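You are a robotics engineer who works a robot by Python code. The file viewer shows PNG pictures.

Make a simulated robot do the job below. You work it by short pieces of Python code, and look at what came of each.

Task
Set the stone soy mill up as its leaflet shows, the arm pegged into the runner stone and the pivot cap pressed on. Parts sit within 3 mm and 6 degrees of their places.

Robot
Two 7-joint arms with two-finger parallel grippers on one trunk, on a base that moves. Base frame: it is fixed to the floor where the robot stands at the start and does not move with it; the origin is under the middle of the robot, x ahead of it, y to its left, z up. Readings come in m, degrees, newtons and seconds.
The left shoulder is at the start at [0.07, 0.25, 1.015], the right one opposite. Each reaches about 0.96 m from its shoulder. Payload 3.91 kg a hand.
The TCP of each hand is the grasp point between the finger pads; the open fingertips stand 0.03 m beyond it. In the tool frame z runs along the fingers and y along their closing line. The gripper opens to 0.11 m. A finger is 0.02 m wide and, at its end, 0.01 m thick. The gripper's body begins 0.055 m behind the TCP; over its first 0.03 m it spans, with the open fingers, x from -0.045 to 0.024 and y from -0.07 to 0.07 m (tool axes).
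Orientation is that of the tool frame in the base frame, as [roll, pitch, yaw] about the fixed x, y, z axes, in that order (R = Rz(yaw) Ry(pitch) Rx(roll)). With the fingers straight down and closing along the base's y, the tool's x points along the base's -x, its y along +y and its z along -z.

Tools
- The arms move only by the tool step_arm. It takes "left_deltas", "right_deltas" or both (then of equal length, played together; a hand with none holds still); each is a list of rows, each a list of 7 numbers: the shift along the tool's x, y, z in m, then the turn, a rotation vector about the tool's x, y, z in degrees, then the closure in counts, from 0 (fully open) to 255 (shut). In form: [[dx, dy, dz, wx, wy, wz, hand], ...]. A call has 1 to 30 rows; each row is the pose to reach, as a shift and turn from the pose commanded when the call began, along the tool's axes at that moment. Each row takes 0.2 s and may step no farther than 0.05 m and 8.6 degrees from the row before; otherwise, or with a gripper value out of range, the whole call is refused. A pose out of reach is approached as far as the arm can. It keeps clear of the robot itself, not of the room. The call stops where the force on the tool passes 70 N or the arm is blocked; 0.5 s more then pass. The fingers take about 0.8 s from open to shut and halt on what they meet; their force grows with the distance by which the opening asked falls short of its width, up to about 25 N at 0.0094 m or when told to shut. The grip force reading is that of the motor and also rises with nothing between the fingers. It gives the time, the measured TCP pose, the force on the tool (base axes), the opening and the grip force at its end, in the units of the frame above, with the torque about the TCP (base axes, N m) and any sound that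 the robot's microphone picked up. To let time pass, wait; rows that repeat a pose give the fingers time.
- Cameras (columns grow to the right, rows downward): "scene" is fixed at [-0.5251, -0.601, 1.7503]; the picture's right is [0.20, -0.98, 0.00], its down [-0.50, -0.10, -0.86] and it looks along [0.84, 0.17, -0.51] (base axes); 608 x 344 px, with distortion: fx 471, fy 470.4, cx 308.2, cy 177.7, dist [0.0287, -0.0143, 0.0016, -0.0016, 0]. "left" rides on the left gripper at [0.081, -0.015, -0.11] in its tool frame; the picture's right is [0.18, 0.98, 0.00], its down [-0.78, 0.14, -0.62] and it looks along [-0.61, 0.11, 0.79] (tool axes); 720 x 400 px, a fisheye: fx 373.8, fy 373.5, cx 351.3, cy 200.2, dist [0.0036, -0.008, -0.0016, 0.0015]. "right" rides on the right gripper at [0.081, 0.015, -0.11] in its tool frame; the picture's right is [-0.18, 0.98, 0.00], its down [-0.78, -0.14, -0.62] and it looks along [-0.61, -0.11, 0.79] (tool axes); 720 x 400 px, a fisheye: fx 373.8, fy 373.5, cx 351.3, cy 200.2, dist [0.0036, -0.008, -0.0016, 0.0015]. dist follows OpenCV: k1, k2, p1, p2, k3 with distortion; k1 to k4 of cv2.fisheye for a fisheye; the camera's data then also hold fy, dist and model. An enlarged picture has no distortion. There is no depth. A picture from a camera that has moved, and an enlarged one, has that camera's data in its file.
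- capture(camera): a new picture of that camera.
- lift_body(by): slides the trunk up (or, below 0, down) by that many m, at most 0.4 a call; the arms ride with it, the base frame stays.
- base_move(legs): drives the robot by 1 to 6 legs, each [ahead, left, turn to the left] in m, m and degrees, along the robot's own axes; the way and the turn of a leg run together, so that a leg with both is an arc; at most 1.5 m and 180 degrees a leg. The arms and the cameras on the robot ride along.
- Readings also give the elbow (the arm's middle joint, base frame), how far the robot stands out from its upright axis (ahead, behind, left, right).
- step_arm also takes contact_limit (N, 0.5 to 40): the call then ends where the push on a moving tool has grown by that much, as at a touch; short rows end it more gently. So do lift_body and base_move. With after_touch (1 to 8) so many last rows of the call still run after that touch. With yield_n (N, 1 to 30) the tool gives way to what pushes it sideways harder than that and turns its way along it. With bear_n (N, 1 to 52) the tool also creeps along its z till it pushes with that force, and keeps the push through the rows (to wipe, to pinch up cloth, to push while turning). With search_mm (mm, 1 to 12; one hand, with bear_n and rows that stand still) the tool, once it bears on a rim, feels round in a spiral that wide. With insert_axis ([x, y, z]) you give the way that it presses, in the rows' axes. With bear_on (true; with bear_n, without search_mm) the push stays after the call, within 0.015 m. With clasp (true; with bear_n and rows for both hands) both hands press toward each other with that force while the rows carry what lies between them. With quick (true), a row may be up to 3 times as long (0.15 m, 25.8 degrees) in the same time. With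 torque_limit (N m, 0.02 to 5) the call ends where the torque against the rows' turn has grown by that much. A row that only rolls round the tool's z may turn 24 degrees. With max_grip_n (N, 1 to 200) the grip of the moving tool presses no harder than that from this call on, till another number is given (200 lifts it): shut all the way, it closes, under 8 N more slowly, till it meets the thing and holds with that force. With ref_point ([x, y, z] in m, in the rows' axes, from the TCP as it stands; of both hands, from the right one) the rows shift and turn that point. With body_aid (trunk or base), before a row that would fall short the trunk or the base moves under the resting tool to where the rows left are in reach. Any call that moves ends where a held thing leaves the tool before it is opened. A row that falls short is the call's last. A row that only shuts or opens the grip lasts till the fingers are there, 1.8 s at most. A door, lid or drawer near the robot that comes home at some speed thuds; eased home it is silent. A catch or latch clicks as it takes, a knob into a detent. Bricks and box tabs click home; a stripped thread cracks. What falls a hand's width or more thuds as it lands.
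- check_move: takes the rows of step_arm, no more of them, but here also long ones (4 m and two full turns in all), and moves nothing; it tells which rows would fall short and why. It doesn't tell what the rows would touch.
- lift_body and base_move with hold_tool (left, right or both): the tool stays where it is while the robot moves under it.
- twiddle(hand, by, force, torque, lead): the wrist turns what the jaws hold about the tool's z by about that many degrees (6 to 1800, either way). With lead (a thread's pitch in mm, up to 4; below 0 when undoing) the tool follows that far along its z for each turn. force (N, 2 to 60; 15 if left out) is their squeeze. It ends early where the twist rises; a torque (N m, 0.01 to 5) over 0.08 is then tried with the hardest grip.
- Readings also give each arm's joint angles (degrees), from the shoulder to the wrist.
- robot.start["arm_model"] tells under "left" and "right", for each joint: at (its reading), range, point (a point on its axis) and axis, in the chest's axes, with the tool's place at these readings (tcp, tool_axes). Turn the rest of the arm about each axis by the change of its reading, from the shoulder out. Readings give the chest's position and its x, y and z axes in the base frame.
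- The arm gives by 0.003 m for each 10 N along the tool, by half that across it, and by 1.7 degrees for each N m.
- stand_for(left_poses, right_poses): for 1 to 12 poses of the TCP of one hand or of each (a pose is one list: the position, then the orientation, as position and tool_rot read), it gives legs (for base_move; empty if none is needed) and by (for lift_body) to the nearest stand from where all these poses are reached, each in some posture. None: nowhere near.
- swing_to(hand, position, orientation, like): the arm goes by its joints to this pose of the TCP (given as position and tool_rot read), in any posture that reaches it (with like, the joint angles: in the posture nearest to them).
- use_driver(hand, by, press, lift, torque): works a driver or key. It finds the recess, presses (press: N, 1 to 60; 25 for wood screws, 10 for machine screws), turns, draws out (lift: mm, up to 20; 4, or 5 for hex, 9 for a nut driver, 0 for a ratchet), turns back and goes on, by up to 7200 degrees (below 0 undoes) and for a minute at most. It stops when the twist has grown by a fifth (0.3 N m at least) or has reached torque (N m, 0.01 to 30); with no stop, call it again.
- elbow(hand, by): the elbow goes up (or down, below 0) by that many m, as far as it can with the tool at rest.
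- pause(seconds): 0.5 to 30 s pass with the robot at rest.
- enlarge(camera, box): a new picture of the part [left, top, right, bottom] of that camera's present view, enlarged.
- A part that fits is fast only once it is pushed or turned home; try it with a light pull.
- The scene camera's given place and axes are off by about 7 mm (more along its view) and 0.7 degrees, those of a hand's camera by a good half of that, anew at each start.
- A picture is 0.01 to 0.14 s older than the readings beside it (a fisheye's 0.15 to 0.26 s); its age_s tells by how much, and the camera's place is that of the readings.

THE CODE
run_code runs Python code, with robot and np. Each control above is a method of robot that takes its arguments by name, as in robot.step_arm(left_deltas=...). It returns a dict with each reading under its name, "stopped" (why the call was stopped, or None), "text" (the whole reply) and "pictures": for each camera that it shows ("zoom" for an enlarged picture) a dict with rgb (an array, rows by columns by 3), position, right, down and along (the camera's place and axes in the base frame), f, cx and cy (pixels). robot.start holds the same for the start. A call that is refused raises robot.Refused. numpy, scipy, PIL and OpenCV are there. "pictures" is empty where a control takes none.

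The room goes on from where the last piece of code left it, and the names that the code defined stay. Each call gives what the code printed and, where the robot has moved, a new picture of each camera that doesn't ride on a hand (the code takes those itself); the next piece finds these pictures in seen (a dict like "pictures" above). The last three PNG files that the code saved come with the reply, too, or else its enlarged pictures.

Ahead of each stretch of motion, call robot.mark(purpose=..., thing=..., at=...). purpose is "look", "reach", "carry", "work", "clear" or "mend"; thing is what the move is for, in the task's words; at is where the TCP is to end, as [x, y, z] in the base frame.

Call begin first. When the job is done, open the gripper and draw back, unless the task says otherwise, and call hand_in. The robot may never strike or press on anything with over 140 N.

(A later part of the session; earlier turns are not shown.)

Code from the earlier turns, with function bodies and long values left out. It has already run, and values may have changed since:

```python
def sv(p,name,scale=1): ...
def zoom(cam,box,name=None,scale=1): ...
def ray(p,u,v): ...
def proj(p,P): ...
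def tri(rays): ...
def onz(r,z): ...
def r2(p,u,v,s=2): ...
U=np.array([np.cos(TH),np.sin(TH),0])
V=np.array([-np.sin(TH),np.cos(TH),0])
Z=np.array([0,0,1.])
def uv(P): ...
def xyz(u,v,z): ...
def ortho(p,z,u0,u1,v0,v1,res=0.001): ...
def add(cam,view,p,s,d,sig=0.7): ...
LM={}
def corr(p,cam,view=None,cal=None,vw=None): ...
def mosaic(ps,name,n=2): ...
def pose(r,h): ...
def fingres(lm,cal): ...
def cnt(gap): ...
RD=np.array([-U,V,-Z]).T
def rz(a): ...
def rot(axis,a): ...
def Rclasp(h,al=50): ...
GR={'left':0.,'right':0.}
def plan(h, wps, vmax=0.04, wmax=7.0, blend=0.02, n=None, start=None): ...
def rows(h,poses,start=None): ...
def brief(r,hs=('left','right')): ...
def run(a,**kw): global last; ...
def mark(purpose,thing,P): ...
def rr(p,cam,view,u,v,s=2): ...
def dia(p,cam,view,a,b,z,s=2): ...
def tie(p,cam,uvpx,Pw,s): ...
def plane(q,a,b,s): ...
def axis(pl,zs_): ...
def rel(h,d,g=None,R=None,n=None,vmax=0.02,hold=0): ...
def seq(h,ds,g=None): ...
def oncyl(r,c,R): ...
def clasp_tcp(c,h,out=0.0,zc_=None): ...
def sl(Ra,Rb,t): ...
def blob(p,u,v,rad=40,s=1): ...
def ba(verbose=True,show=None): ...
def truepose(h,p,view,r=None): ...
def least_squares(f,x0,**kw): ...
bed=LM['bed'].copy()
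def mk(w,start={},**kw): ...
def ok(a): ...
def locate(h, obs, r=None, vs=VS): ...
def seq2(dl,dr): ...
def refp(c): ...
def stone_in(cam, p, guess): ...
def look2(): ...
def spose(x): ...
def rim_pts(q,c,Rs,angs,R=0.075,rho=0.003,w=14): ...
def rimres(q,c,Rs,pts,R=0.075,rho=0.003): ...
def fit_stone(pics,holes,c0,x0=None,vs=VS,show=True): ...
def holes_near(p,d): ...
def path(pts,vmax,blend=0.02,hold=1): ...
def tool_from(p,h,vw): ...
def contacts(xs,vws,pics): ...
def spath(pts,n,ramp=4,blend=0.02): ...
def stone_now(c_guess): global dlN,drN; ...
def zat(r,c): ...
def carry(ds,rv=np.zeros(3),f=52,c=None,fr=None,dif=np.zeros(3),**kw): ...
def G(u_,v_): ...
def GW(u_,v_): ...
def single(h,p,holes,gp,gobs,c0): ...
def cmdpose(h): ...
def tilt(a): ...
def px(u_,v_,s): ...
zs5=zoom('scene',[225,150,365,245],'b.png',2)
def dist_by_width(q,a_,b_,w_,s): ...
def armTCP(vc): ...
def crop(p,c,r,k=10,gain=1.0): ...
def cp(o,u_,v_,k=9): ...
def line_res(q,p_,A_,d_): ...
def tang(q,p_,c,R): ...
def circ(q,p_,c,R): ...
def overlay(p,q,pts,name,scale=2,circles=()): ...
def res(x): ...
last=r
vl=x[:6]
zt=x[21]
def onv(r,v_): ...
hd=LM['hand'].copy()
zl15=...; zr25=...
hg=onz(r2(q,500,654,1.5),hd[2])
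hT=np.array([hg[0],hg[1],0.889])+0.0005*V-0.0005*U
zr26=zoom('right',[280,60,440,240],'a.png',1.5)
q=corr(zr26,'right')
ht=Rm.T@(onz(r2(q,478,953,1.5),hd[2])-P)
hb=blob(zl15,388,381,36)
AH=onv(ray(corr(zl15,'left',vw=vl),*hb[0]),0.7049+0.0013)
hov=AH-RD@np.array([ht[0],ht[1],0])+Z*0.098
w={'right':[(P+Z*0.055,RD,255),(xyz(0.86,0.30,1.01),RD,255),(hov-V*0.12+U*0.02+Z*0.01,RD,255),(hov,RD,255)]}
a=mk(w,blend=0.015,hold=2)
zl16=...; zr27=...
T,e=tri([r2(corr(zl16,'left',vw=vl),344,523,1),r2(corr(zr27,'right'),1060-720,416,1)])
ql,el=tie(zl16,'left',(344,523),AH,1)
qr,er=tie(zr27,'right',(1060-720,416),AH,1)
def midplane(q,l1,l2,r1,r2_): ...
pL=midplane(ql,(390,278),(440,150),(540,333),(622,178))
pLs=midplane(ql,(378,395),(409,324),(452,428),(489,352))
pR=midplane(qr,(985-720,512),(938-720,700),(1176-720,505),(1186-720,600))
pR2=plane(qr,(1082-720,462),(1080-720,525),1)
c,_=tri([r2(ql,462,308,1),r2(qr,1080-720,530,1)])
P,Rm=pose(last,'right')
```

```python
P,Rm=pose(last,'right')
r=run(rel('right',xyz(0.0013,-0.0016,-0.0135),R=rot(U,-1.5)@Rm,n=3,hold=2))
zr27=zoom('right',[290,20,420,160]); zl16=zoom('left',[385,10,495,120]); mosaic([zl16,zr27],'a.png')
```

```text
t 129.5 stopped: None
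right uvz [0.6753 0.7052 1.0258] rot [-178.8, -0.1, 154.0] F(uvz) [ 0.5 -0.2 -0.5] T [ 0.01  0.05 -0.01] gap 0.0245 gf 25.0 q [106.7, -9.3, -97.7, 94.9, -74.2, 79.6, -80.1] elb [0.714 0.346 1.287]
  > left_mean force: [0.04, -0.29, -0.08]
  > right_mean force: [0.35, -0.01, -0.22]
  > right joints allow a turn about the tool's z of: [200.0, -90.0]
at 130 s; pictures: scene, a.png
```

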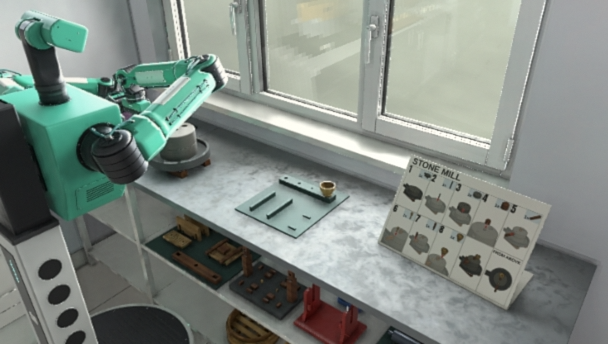

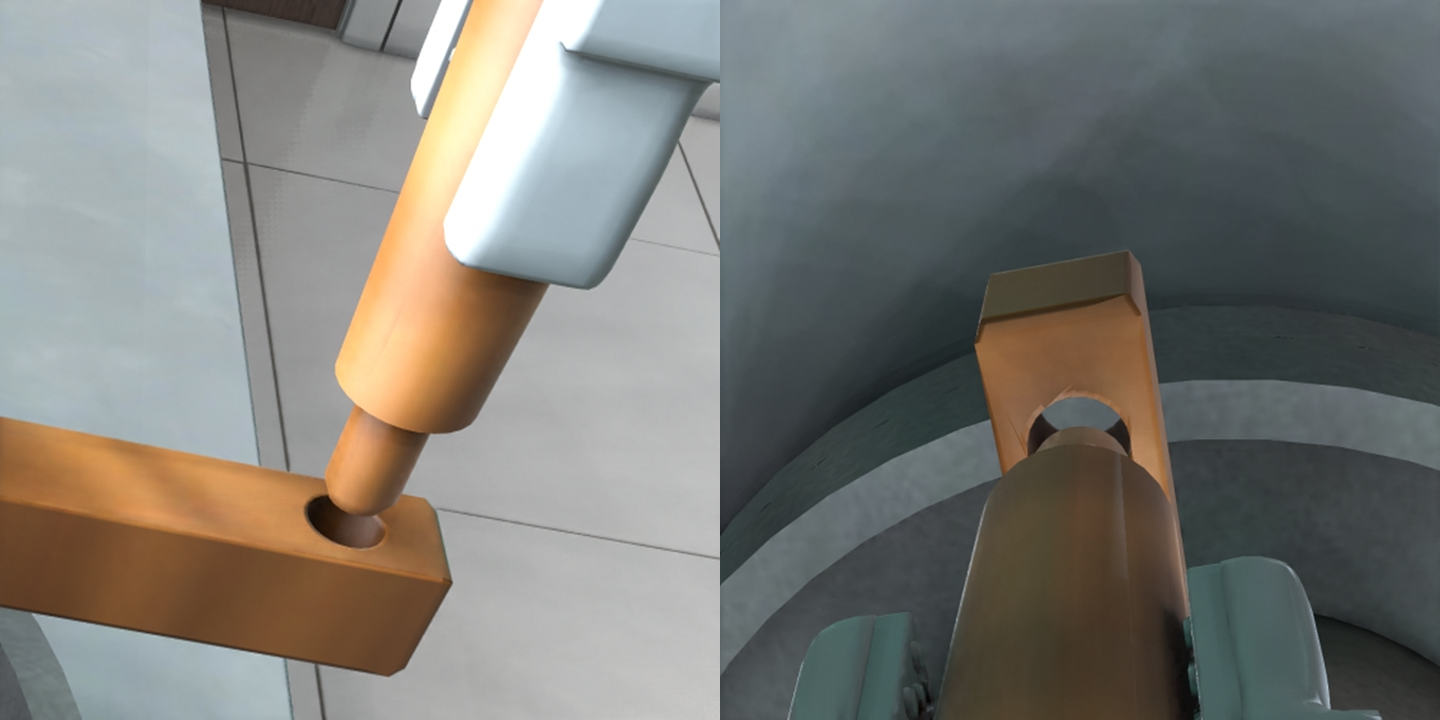

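```python
ql,el=tie(zl16,'left',(345,521),AH,1); qr,er=tie(zr27,'right',(1079.5-720,446),AH,1)
pL=midplane(ql,(337,360),(385,236),(479,415),(548,288)); pLs=midplane(ql,(328,470),(355,408),(398,503),(428,434))
pR=midplane(qr,(985-720,512),(938-720,700),(1176-720,505),(1186-720,600)); pR2=plane(qr,(1082-720,462),(1080-720,525),1)
os_=[]
for nm,pl in(('body',[pL,pR]),('spigot',[pLs,pR2])):
    for Pz in axis(pl,[0.946,0.99]): print(nm,uv(Pz-AH*[1,1,0]))
    os_.append(axis(pl,[0.946])[0]-AH)
c=-np.mean(os_,0); c[2]=0; print(uv(c))
assert np.linalg.norm(c)<0.002
ds=[c-Z*0.0015]+[c-Z*z_ for z_ in np.arange(0.004,0.033,0.003)]
r=run(seq('right',ds),contact_limit=8)
zr27=zoom('right',[290,20,420,160]); zl16=zoom('left',[385,10,495,120]); mosaic([zl16,zr27],'a.png')
```

```text
body [0.0002 0.0008 0.946 ]
body [-0.      0.0003  0.99  ]
spigot [-0.0002  0.0004  0.946 ]
spigot [0.0009 0.0005 0.99  ]
[-0.     -0.0006  0.    ]
t 132.3 stopped: stopped in row 11 (right hand): the force on the tool changed by as much as was asked; the commanded pose now lies on the row's line, as far along as the tool got
right uvz [0.6763 0.7043 1.0007] rot [-178.9, 0.0, 154.0] F(uvz) [-1.1  0.1  1.9] T [ 0.05 -0.01  0.03] gap 0.0245 gf 25.3 q [104.8, -9.6, -99.7, 95.3, -76.3, 77.9, -79.5] elb [0.72  0.348 1.272]
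  > right joints allow a turn about the tool's z of: [210.0, -90.0]
  > stopped in row 11 (right hand): the force on the tool changed by as much as was asked; the commanded pose now lies on the row's line, as far along as the tool got
at 132 s; pictures: scene, a.png
```

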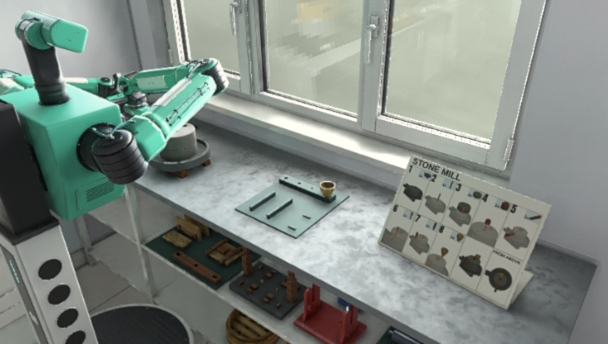

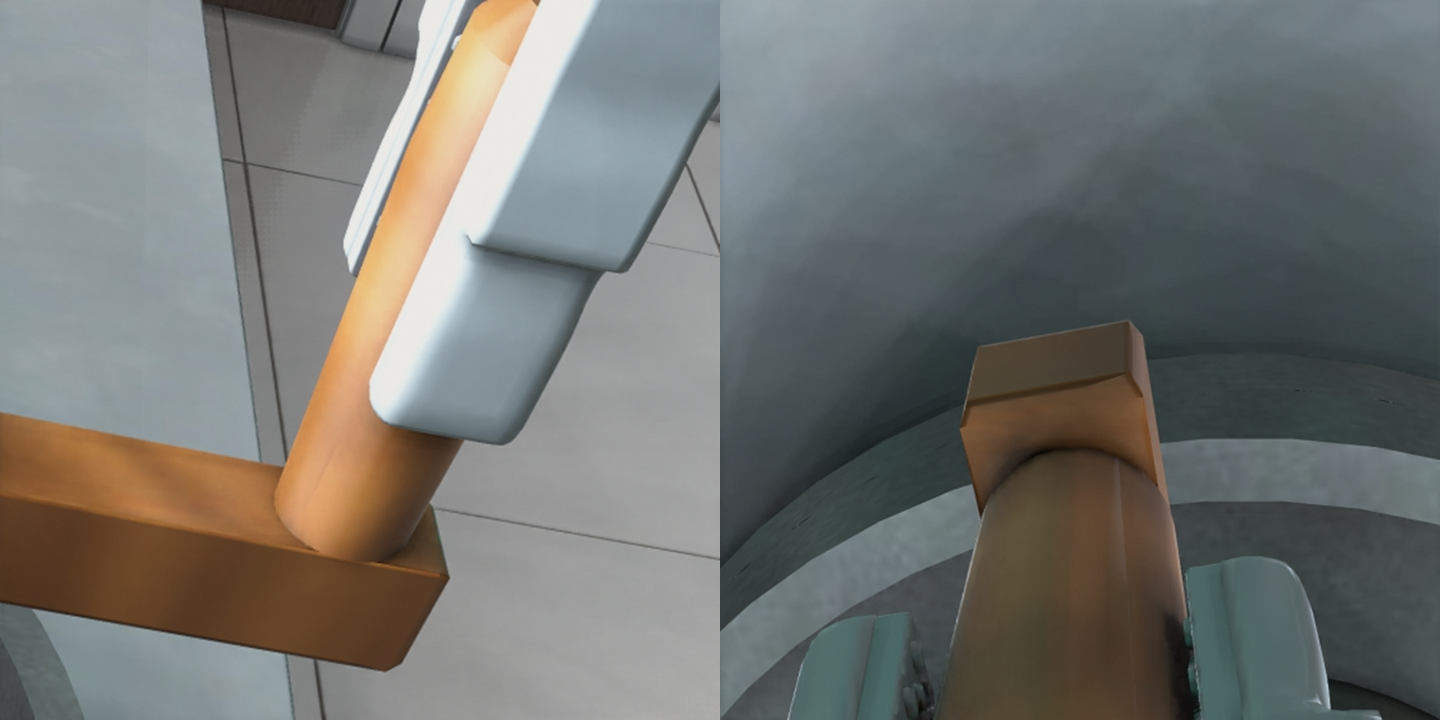

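```python
e1=zoom('left',[175,85,225,135]); e2=zoom('left',[335,95,385,145]); mosaic([e1,e2],'a.png')
zl11d=zoom('left',[190,0,380,180]); q=corr(zl11d,'left',vw=vl)
print('feed',uv(onz(ray(q,*blob(zl11d,140,181,70)[0]),zt)-bed))
overlay(zl11d,q,[],'b.png',2,[(bed,0.075),(bed-Z*0.03,0.075)])
```

```text
feed [ 0.0473 -0.0013  0.0538]
at 132 s; pictures: a.png, b.png
```

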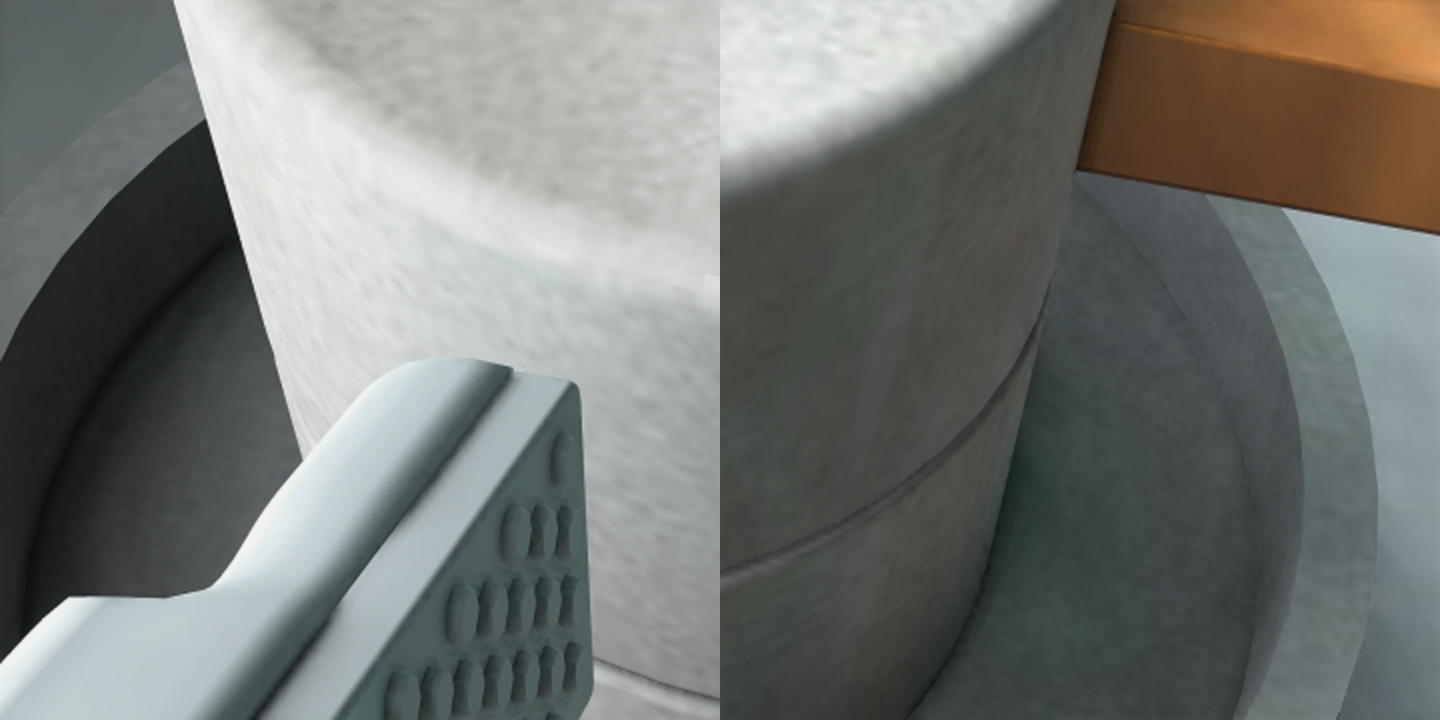

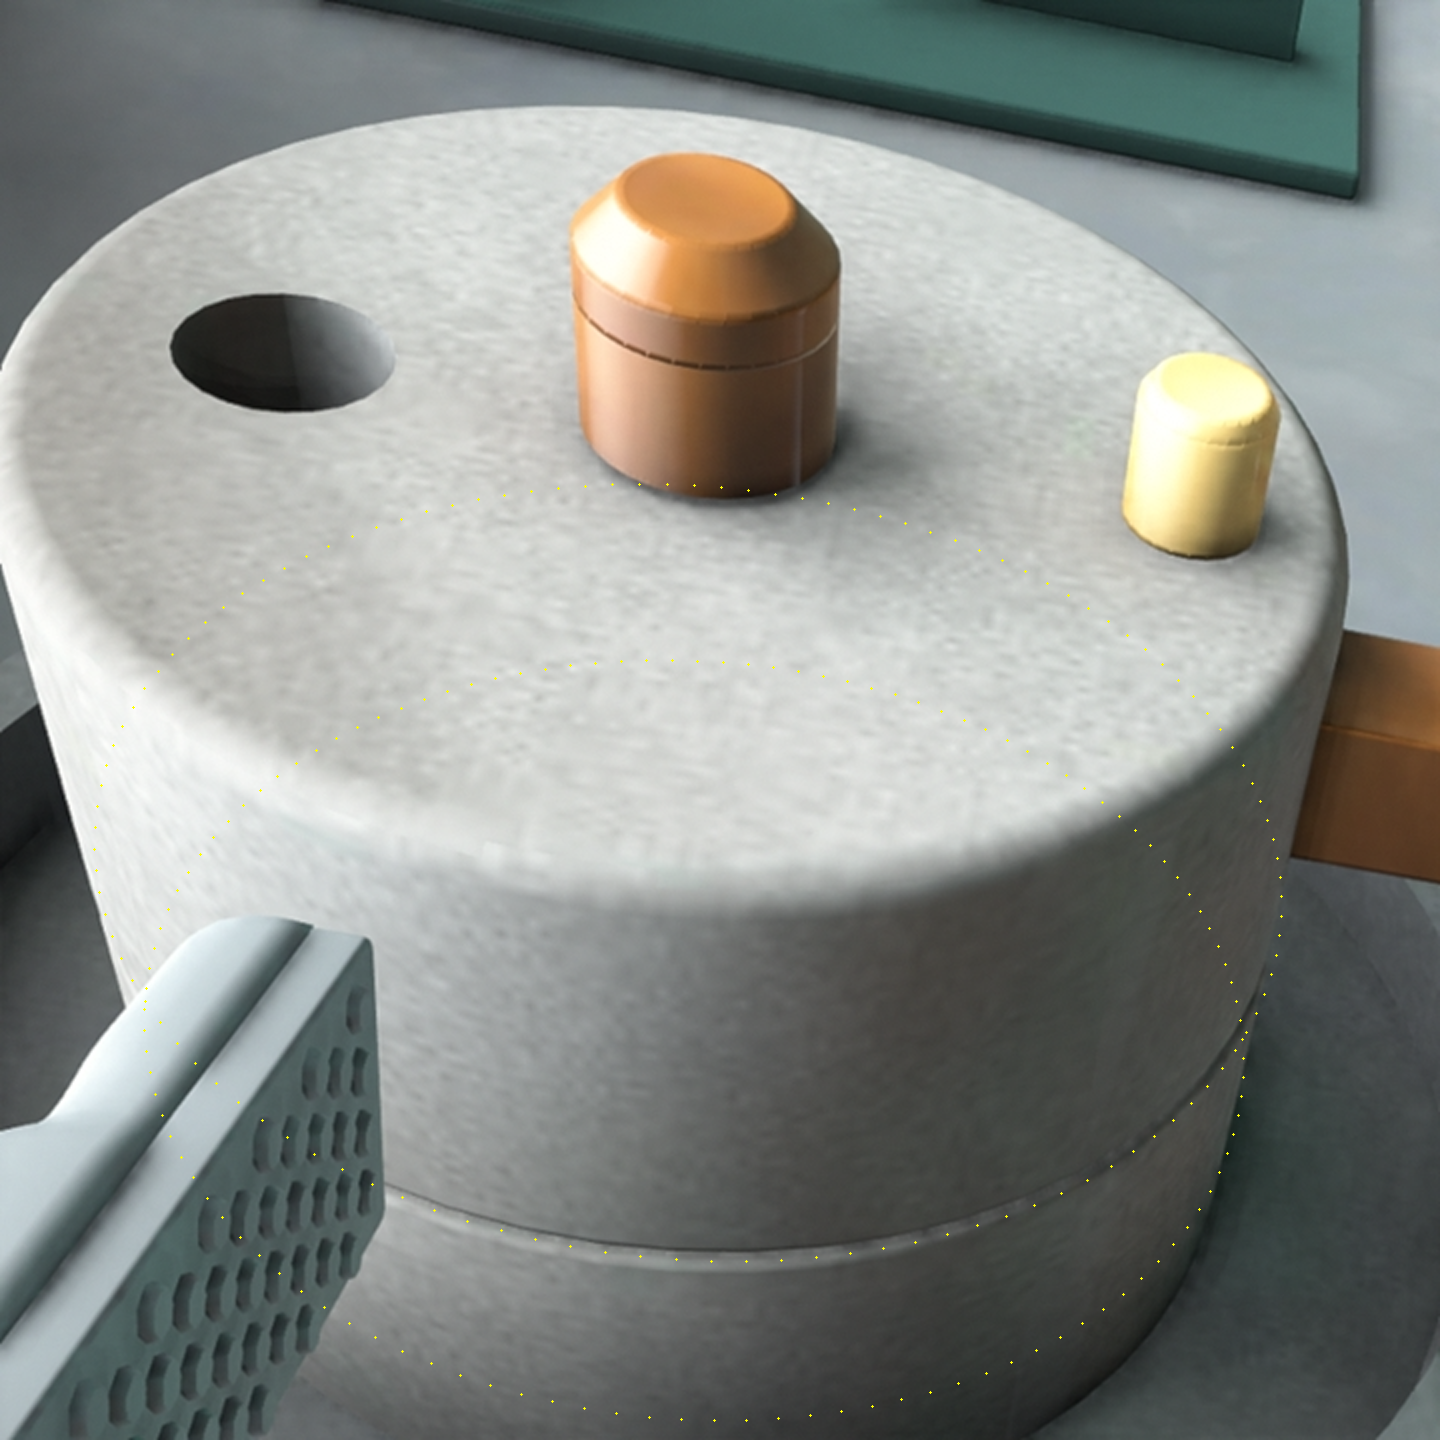

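```python
fn=LM['fun'].copy(); fT=np.array([fn[0],fn[1],0.883])
q=corr(zs5,'scene'); print('rim dia',np.linalg.norm(onz(r2(q,786,253),fn[2])-onz(r2(q,901,257),fn[2])))
st=pose(last,'right'); P,Rm=st
g=cnt(0.046)
pre=[(P,Rm,g)]
pr=plan('right',[(P+Z*0.078,Rm,g),(xyz(0.74,0.52,1.08),RD,cnt(0.06)),(fT+Z*0.08+V*0.03-U*0.015,RD,cnt(0.078)),(fT+Z*0.045,RD,cnt(0.078))],start=(P,Rm),blend=0.012)
pr=[(p,R_,min(g_,g)) for p,R_,g_ in pr]; pr+=[pr[-1]]*2
a={'right_deltas':rows('right',pre+pr,start=st)}; print(len(pre+pr)); print([np.round(uv(p[0]),3).tolist() for p in pr[:6]])
if ok(a):
    mark('reach','funnel',fT)
    r=run(a)
    zr28=zoom('right',[260,40,460,240],'a.png',1.5); print((proj(corr(zr28,'right'),fn)+.5)*1.5-.5)
    L14=robot.capture(camera='left')['pictures']['left']; sv(L14,'b.png',2)
```

```text
rim dia 0.05652317639545506
26
[[0.676, 0.704, 1.01], [0.676, 0.704, 1.039], [0.678, 0.7, 1.074], [0.689, 0.668, 1.079], [0.701, 0.632, 1.079], [0.714, 0.595, 1.079]]
t 138.6 stopped: None
right uvz [0.9604 0.0586 0.9324] rot [-179.7, 0.1, 154.2] F(uvz) [ 0.  -0.8  0. ] T [-0.01 -0.02  0.01] gap 0.0778 gf 0.1 q [95.1, 49.9, -106.4, 69.8, -82.8, 79.2, -162.9] elb [ 0.603 -0.029  1.19 ]
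  > left_mean force: [-0.21, -0.03, -0.09]
  > right_mean force: [0.08, -0.37, -0.16]
  > right joints allow a turn about the tool's z of: [340.0, 0.0]
[516.5178 495.5359]
at 139 s; pictures: scene, a.png, b.png
```

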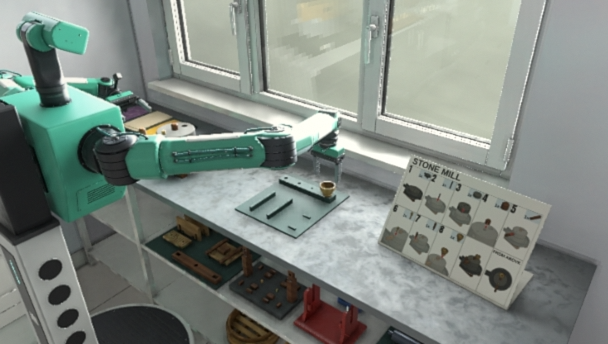

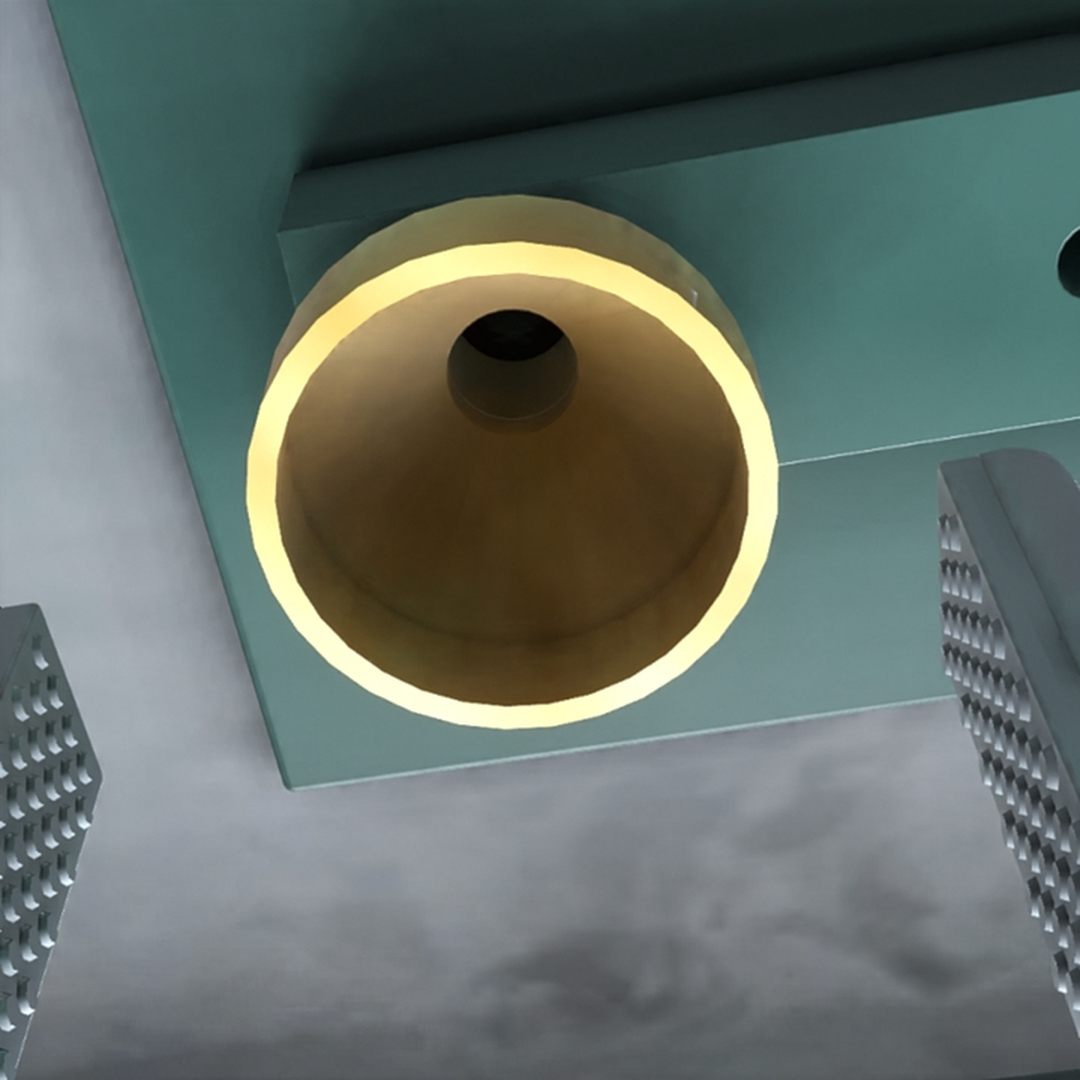

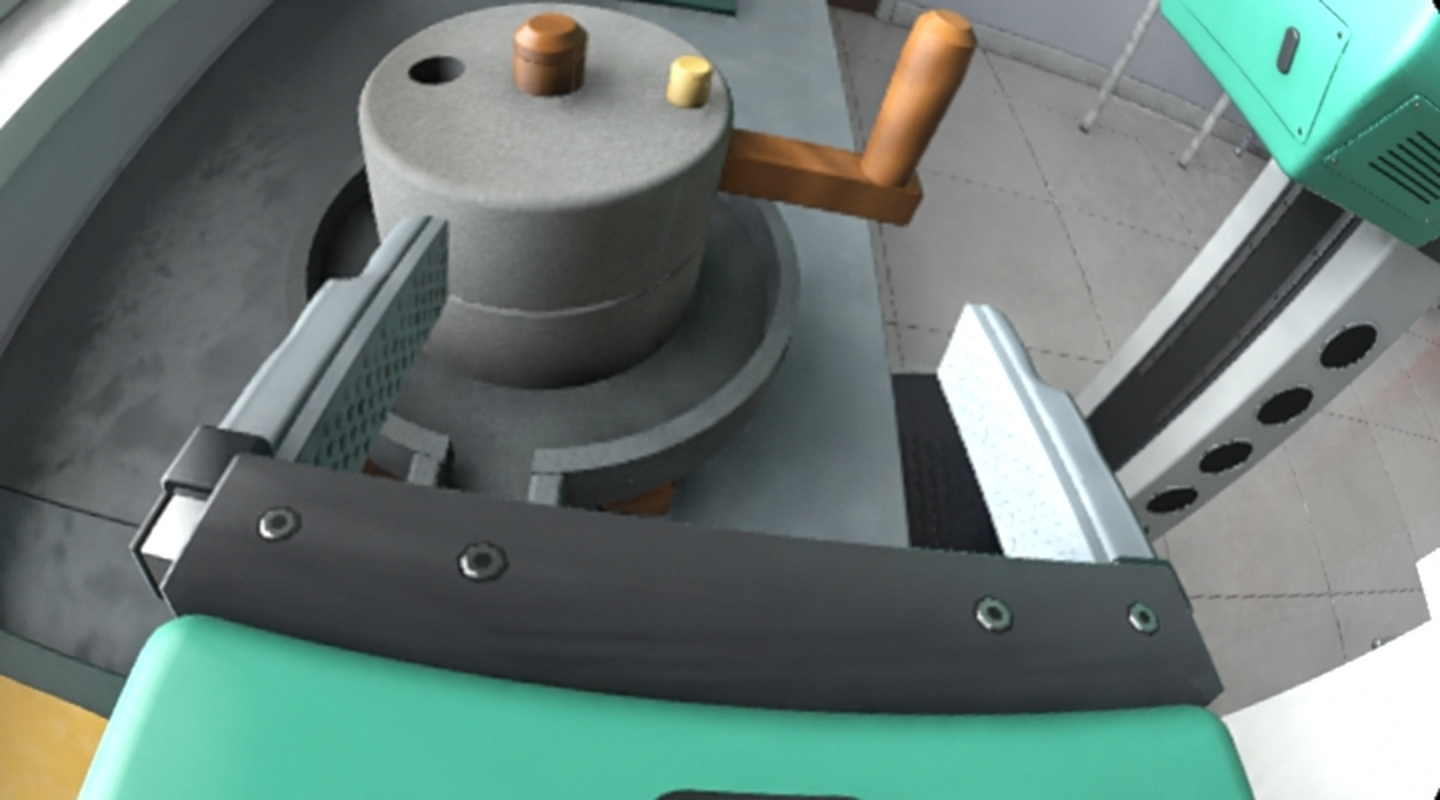

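```python
import inspect
print(fT, uv(fT), uv(fn), last['right'] if 'right' in last else last.keys())
c=robot.capture(camera='right')
print(c.keys())
from PIL import Image
Image.fromarray(c['pictures']['right']['rgb']).save('r_now.png')
```

```text
[ 0.8917 -0.3681  0.883 ] [0.9628 0.06   0.883 ] [0.9628 0.06   0.8707] dict_keys(['stopped', 'text', 'time', 'left_position', 'left_tool_rot', 'left_force', 'left_mean force', 'left_wrist_torque', 'left_finger_gap', 'left_gripper_force', 'left_joint angles', 'left_elbow', 'right_position', 'right_tool_rot', 'right_force', 'right_mean force', 'right_wrist_torque', 'right_finger_gap', 'right_gripper_force', 'right_joint angles', 'right_elbow', "right joints allow a turn about the tool's z of", 'trunk travel left (down, up)', 'robot x, y, heading', 'stands out', 'chest position', 'chest axes', 'pictures'])
dict_keys(['stopped', 'text', 'taken', 'pictures'])
at 139 s; pictures: r_now.png
```

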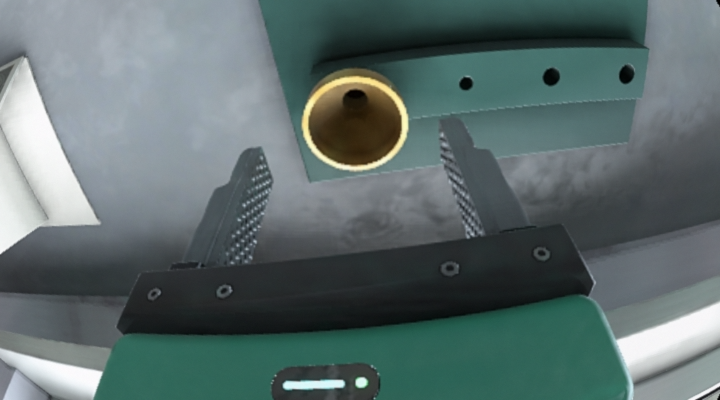

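```python
mark('reach','funnel',fT)
print(GR)
a=mk({'right':[(fT,RD,GR['right'])]},vmax=0.02)
a['right_deltas']+=[a['right_deltas'][-1][:6]+[255]]
print(np.round(a['right_deltas'],4))
if ok(a):
    r=run(a)
    print(r['text'])
    c=robot.capture(camera='right'); Image.fromarray(c['pictures']['right']['rgb']).save('r_now.png')
```

```text
{'left': 0.0, 'right': 74.0}
[[ -0.0002   0.0001   0.0041  -0.025    0.0084   0.0166  74.    ]
 [ -0.0008   0.0006   0.0165  -0.0999   0.0335   0.0666  74.    ]
 [ -0.0015   0.0011   0.0329  -0.1999   0.067    0.1332  74.    ]
 [ -0.0021   0.0016   0.0453  -0.2748   0.0921   0.1831  74.    ]
 [ -0.0023   0.0017   0.0494  -0.2998   0.1005   0.1997  74.    ]
 [ -0.0023   0.0017   0.0494  -0.2998   0.1005   0.1997 255.    ]]
t 140.8 stopped: None
right uvz [0.9658 0.0614 0.8804] rot [179.9, -0.3, 153.8] F(uvz) [ 0.4 -0.8 -0.2] T [-0.06 -0.01  0.04] gap 0.0555 gf 25.8 q [90.0, 47.8, -106.3, 66.4, -83.2, 75.2, -163.6] elb [ 0.612 -0.019  1.163]
  > right joints allow a turn about the tool's z of: [340.0, 0.0]
time: 140.8
left_position: [1.0677, 0.4594, 1.0141]
left_tool_rot: [180.0, -72.9, -116.6]
left_force: [-0.1, 0.0, -0.1]
left_wrist_torque: [-0.03, 0.02, 0.0]
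left_finger_gap: 0.1102
left_gripper_force: 0.0
left_joint angles: [63.2, 85.2, -76.3, 103.1, 160.9, -68.5, 83.1]
left_elbow: [0.8784, 0.8662, 1.1539]
right_position: [0.895, -0.3682, 0.8804]
right_tool_rot: [179.9, -0.3, 153.8]
right_force: [0.0, -0.9, -0.2]
right_wrist_torque: [-0.06, 0.02, 0.04]
right_finger_gap: 0.0555
right_gripper_force: 25.8
right_joint angles: [90.0, 47.8, -106.3, 66.4, -83.2, 75.2, -163.6]
right_elbow: [0.5416, -0.2855, 1.163]
right joints allow a turn about the tool's z of: [340.0, 0.0]
trunk travel left (down, up): [-0.607, 0.333]
robot x, y, heading: [0.475, 0.3524, -27.6]
stands out: [0.753, 0.29, 0.714, 0.61]
chest position: [0.4788, 0.3477, 1.172]
chest axes: [[0.8872, -0.4614, -0.0036], [0.4614, 0.8872, -0.0004], [0.0033, -0.0013, 1.0]]
at 141 s; pictures: scene, r_now.png
```

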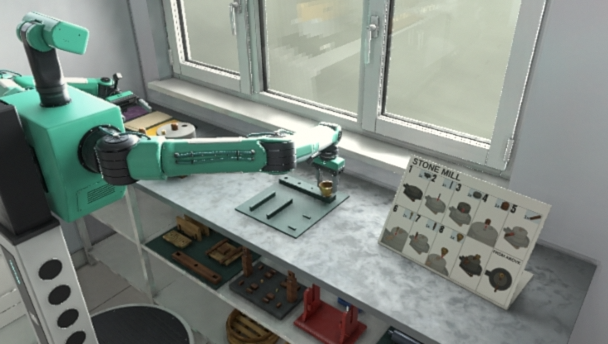

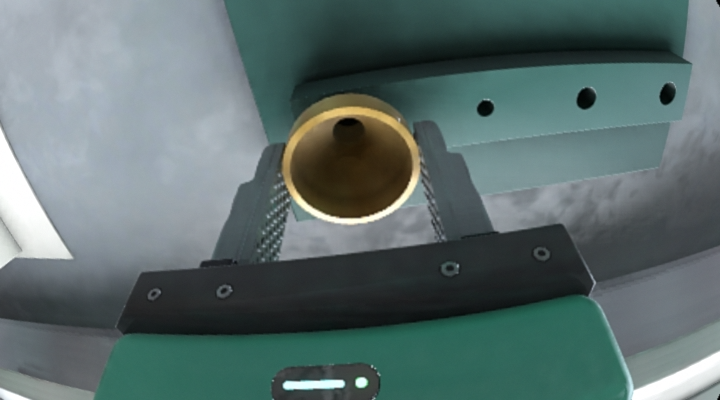

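```python
zr29=zoom('right',[250,60,450,250],'zr29.png',1.5)
print(zr29['rgb'].shape)
import cv2
def ring_pts(p,c0,r0,r1,n=72):
    g=p['rgb'].astype(float)
    return g
Pg,Rg=pose(last,'right')
print(uv(Pg))
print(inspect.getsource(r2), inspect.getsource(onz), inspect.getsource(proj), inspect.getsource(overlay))
```

```text
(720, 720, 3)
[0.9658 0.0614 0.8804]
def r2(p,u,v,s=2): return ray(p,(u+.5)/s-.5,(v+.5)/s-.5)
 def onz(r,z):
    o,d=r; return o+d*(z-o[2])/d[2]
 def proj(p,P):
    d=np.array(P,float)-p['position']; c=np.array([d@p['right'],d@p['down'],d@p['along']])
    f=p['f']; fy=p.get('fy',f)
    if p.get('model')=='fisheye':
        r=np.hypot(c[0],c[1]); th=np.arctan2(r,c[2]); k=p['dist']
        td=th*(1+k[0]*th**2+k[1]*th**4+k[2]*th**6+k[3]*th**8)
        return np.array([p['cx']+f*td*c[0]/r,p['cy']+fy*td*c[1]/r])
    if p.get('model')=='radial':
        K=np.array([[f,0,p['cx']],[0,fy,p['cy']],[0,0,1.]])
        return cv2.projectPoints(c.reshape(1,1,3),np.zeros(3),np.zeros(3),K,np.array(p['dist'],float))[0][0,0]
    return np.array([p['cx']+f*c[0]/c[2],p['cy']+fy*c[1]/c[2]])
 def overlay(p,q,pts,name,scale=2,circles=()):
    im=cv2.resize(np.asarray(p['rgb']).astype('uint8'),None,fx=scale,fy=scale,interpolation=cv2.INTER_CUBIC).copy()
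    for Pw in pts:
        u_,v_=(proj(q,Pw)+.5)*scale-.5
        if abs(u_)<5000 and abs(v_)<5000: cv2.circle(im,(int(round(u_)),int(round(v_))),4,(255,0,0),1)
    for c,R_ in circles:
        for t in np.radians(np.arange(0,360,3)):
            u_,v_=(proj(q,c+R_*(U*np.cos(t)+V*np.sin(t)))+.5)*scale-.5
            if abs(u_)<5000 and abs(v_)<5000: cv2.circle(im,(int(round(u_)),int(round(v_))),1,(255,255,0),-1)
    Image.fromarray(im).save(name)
at 141 s; pictures: zr29.png
```

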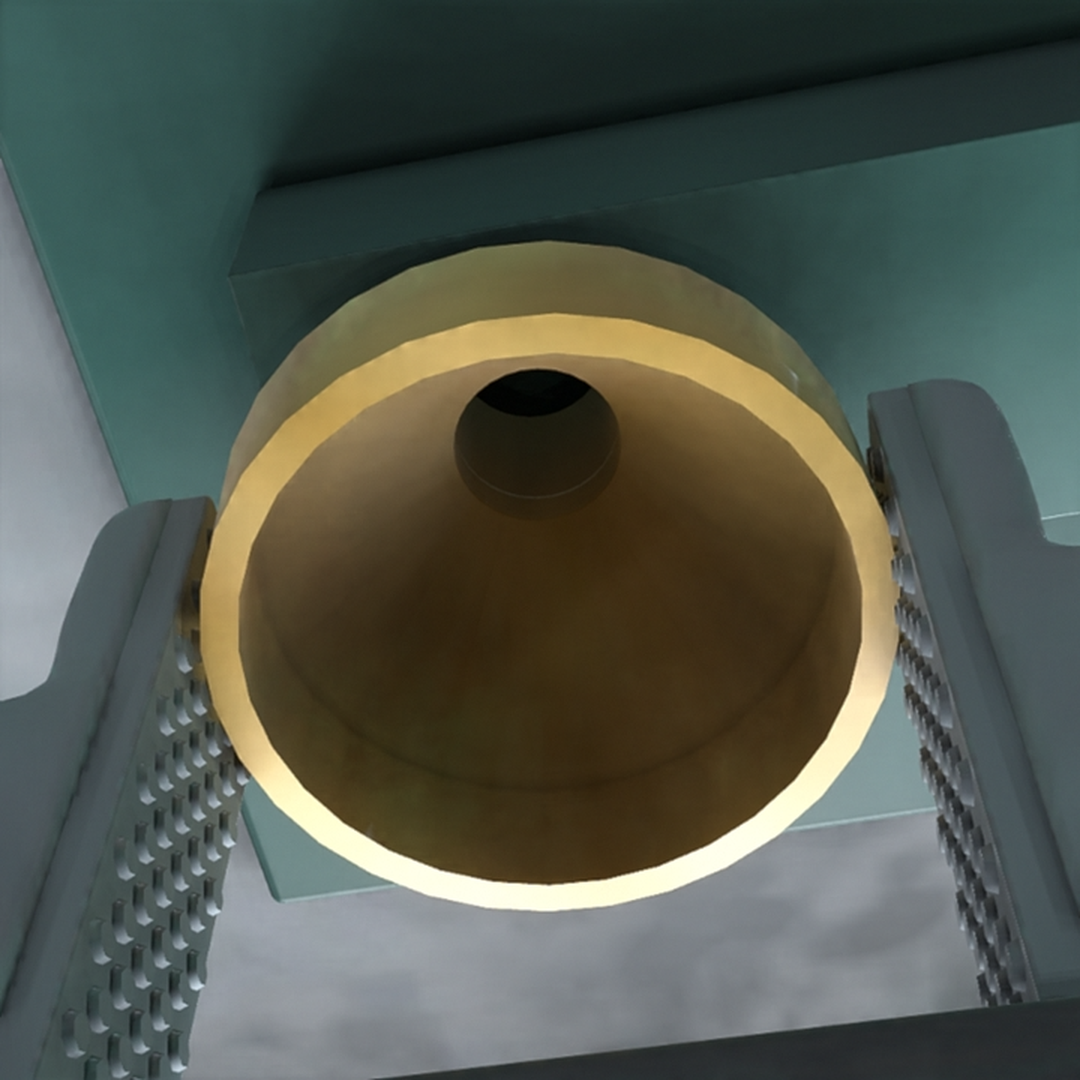

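```python
from scipy.optimize import least_squares
def rim_edge(p,c0=(366,408),rr=(150,260)):
    g=np.asarray(p['rgb']).astype(float); y=g[...,0]+g[...,1]*0.5-g[...,2]*0.6
    y=cv2.GaussianBlur(y,(0,0),1.0)
    pts=[]
    from scipy.ndimage import map_coordinates
    for t in np.radians(np.arange(0,360,6)):
        r=np.arange(rr[0],rr[1],0.5)
        v=map_coordinates(y,[c0[1]+r*np.sin(t),c0[0]+r*np.cos(t)],order=1)
        d=np.diff(v); i=np.argmin(d)
        pts.append((c0[0]+r[i]*np.cos(t),c0[1]+r[i]*np.sin(t)))
    return np.array(pts)
def fit_rim(p,pts,c_init,R0=0.02825):
    q=corr(p,'right')
    def res(x):
        out=[]
        for u_,v_ in pts:
            P=onz(ray(q,u_,v_),x[2]); out.append(np.hypot(*(P[:2]-x[:2]))-R0)
        return np.array(out)*1000
    s=least_squares(res,c_init,loss='soft_l1',f_scale=0.2,x_scale=1e-3)
    return s.x,res(s.x)
pts=rim_edge(zr29)
cF,e=fit_rim(zr29,pts,fn.copy())
print(uv(cF),np.round(e,1))
offF=Rg.T@(cF-Pg); print('in tool',offF, 'uv off',uv(cF)-uv(Pg))
q=corr(zr29,'right')
overlay(zr29,q,[],'ov.png',1.5,circles=[(cF,0.02825),(cF-Z*0.012,0.02825),(cF-Z*0.038,0.008),(cF-Z*0.06,0.008)])
feed=xyz(0.866,0.7045,0.9585)
```

```text
[0.9647 0.0605 0.8691] [-0.6 -0.1 -0.2 -0.3 -0.3 -0.4 -0.3 -0.3 -0.3 -0.2 -0.2 -0.  -0.   0.2
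  0.1  0.1  0.3  0.3  0.3  0.4  0.3  0.4  0.3  0.3  0.2  0.1 -0.  -0.2
 -0.3 -0.4 -0.5 -0.7 -0.6 -0.8 -0.7 -0.8 -0.7 -0.8 -0.6  3.6  4.1  4.4
  4.7  5.   5.  -0.2 -0.1 -0.1  0.   0.1  0.2  0.1  0.3  0.2  0.3  0.2
  0.2  0.1  0.  -0.5]
in tool [ 0.0011 -0.0009  0.0113] uv off [-0.0011 -0.0009 -0.0113]
at 141 s; pictures: ov.png
```

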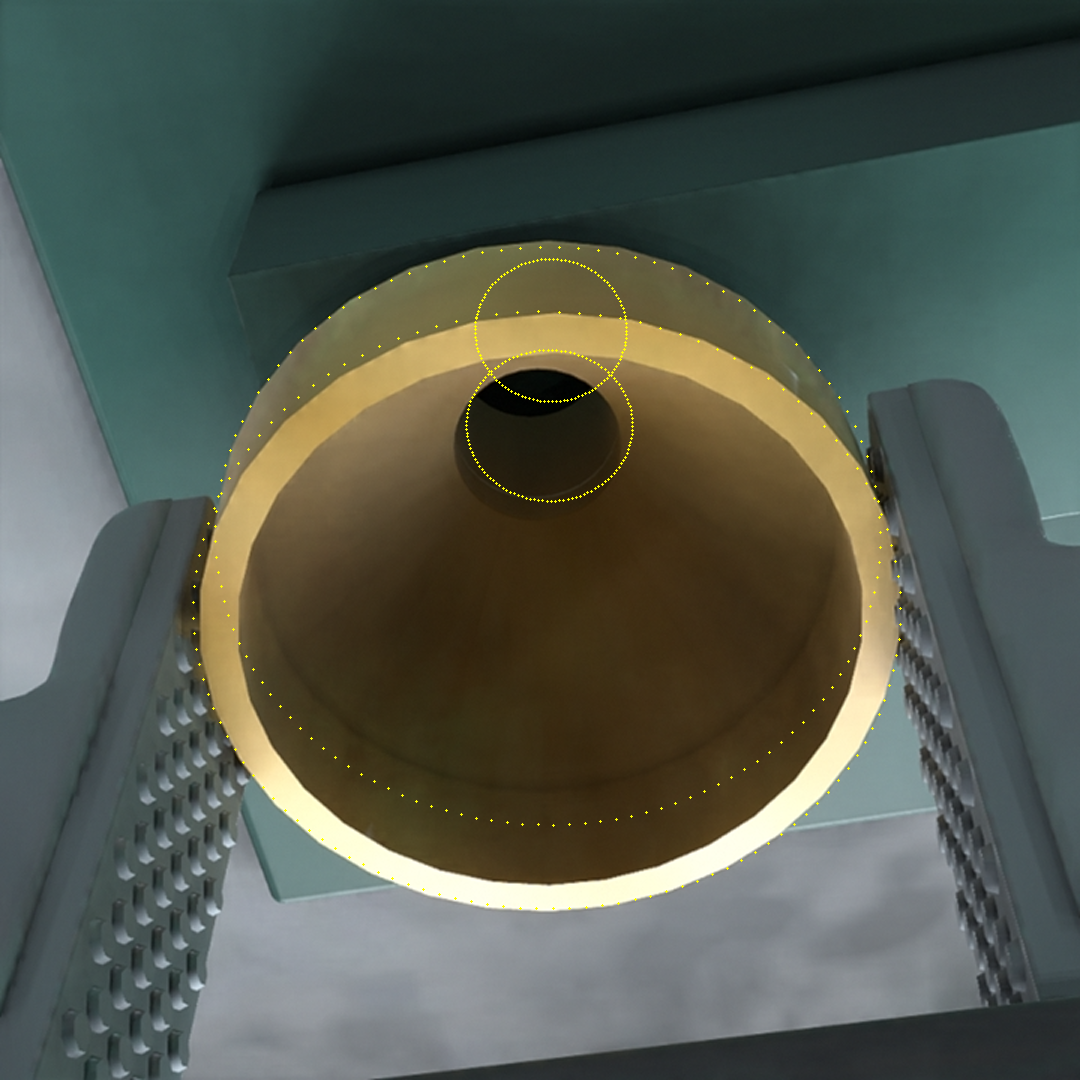

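```python
Pc,Rc=cmdpose('right') if callable(cmdpose) else None
print(uv(Pc))
hov=feed+U*0.001+Z*0.088
w=[(Pg+Z*0.06,RD,255),(xyz(0.945,0.20,1.03),RD,255),(xyz(0.875,0.58,1.065),RD,255),(hov,RD,255)]
a=mk({'right':w},vmax=0.04,hold=2)
print(len(a['right_deltas'])); print(np.round(np.array(a['right_deltas'])[:,:3],4))
print(ok(a))
```

```text
[0.9658 0.0615 0.8805]
23
[[ 0.0001  0.     -0.0097]
 [ 0.0004  0.0013 -0.0383]
 [ 0.0029  0.0167 -0.0687]
 [ 0.0078  0.0476 -0.0905]
 [ 0.0129  0.08   -0.1114]
 [ 0.018   0.1126 -0.1321]
 [ 0.0237  0.1468 -0.1477]
 [ 0.0307  0.1843 -0.1533]
 [ 0.0378  0.2224 -0.1567]
 [ 0.045   0.2606 -0.1601]
 [ 0.0522  0.2987 -0.1635]
 [ 0.0594  0.3369 -0.167 ]
 [ 0.0666  0.375  -0.1704]
 [ 0.0738  0.4132 -0.1738]
 [ 0.0809  0.4513 -0.1772]
 [ 0.088   0.4895 -0.1805]
 [ 0.0937  0.5277 -0.1808]
 [ 0.0968  0.5661 -0.176 ]
 [ 0.0994  0.6046 -0.1702]
 [ 0.1013  0.6334 -0.1659]
 [ 0.1019  0.643  -0.1644]
 [ 0.1019  0.643  -0.1644]
 [ 0.1019  0.643  -0.1644]]
True
at 141 s; pictures: scene
```

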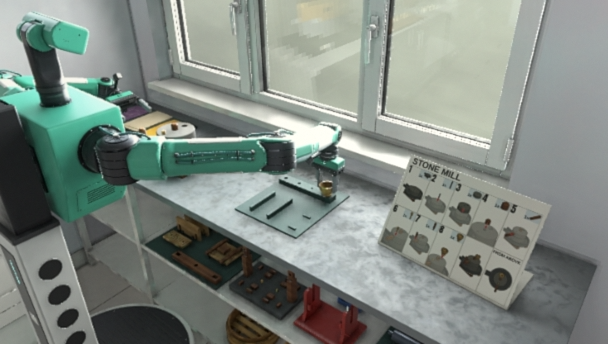

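```python
w=[(Pg+Z*0.075,RD,255),(xyz(0.945,0.20,1.03),RD,255),(xyz(0.875,0.58,1.06),RD,255),(hov,RD,255)]
a=mk({'right':w},vmax=0.036,hold=2)
print(np.round(np.array(a['right_deltas'])[:4,:3],4),len(a['right_deltas']))
mark('carry','funnel',feed+Z*0.052)
if ok(a):
    r=run(a)
    zr30=zoom('right',[250,0,450,250],'zr30.png',1.5)
    zl30=zoom('left',[150,0,350,160],'zl30.png',1.5)
    c=robot.capture(camera='left'); Image.fromarray(c['pictures']['left']['rgb']).save('l_now.png')
```

```text
[[ 0.      0.     -0.0089]
 [ 0.0002  0.0002 -0.0355]
 [ 0.0012  0.0055 -0.0678]
 [ 0.0048  0.0282 -0.0896]] 25
t 146.0 stopped: None
right uvz [0.8667 0.7051 1.0489] rot [179.9, 0.0, 154.3] F(uvz) [-0.8 -1.3 -0.2] T [ 0.    0.01 -0.01] gap 0.0555 gf 25.3 q [102.5, -11.6, -97.6, 61.4, -74.6, 86.7, -109.9] elb [0.72  0.359 1.254]
  > left_mean force: [0.16, -0.56, -0.5]
  > right_mean force: [0.54, 0.31, 0.09]
  > right joints allow a turn about the tool's z of: [290.0, -60.0]
at 146 s; pictures: scene, zr30.png, zl30.png, l_now.png
```

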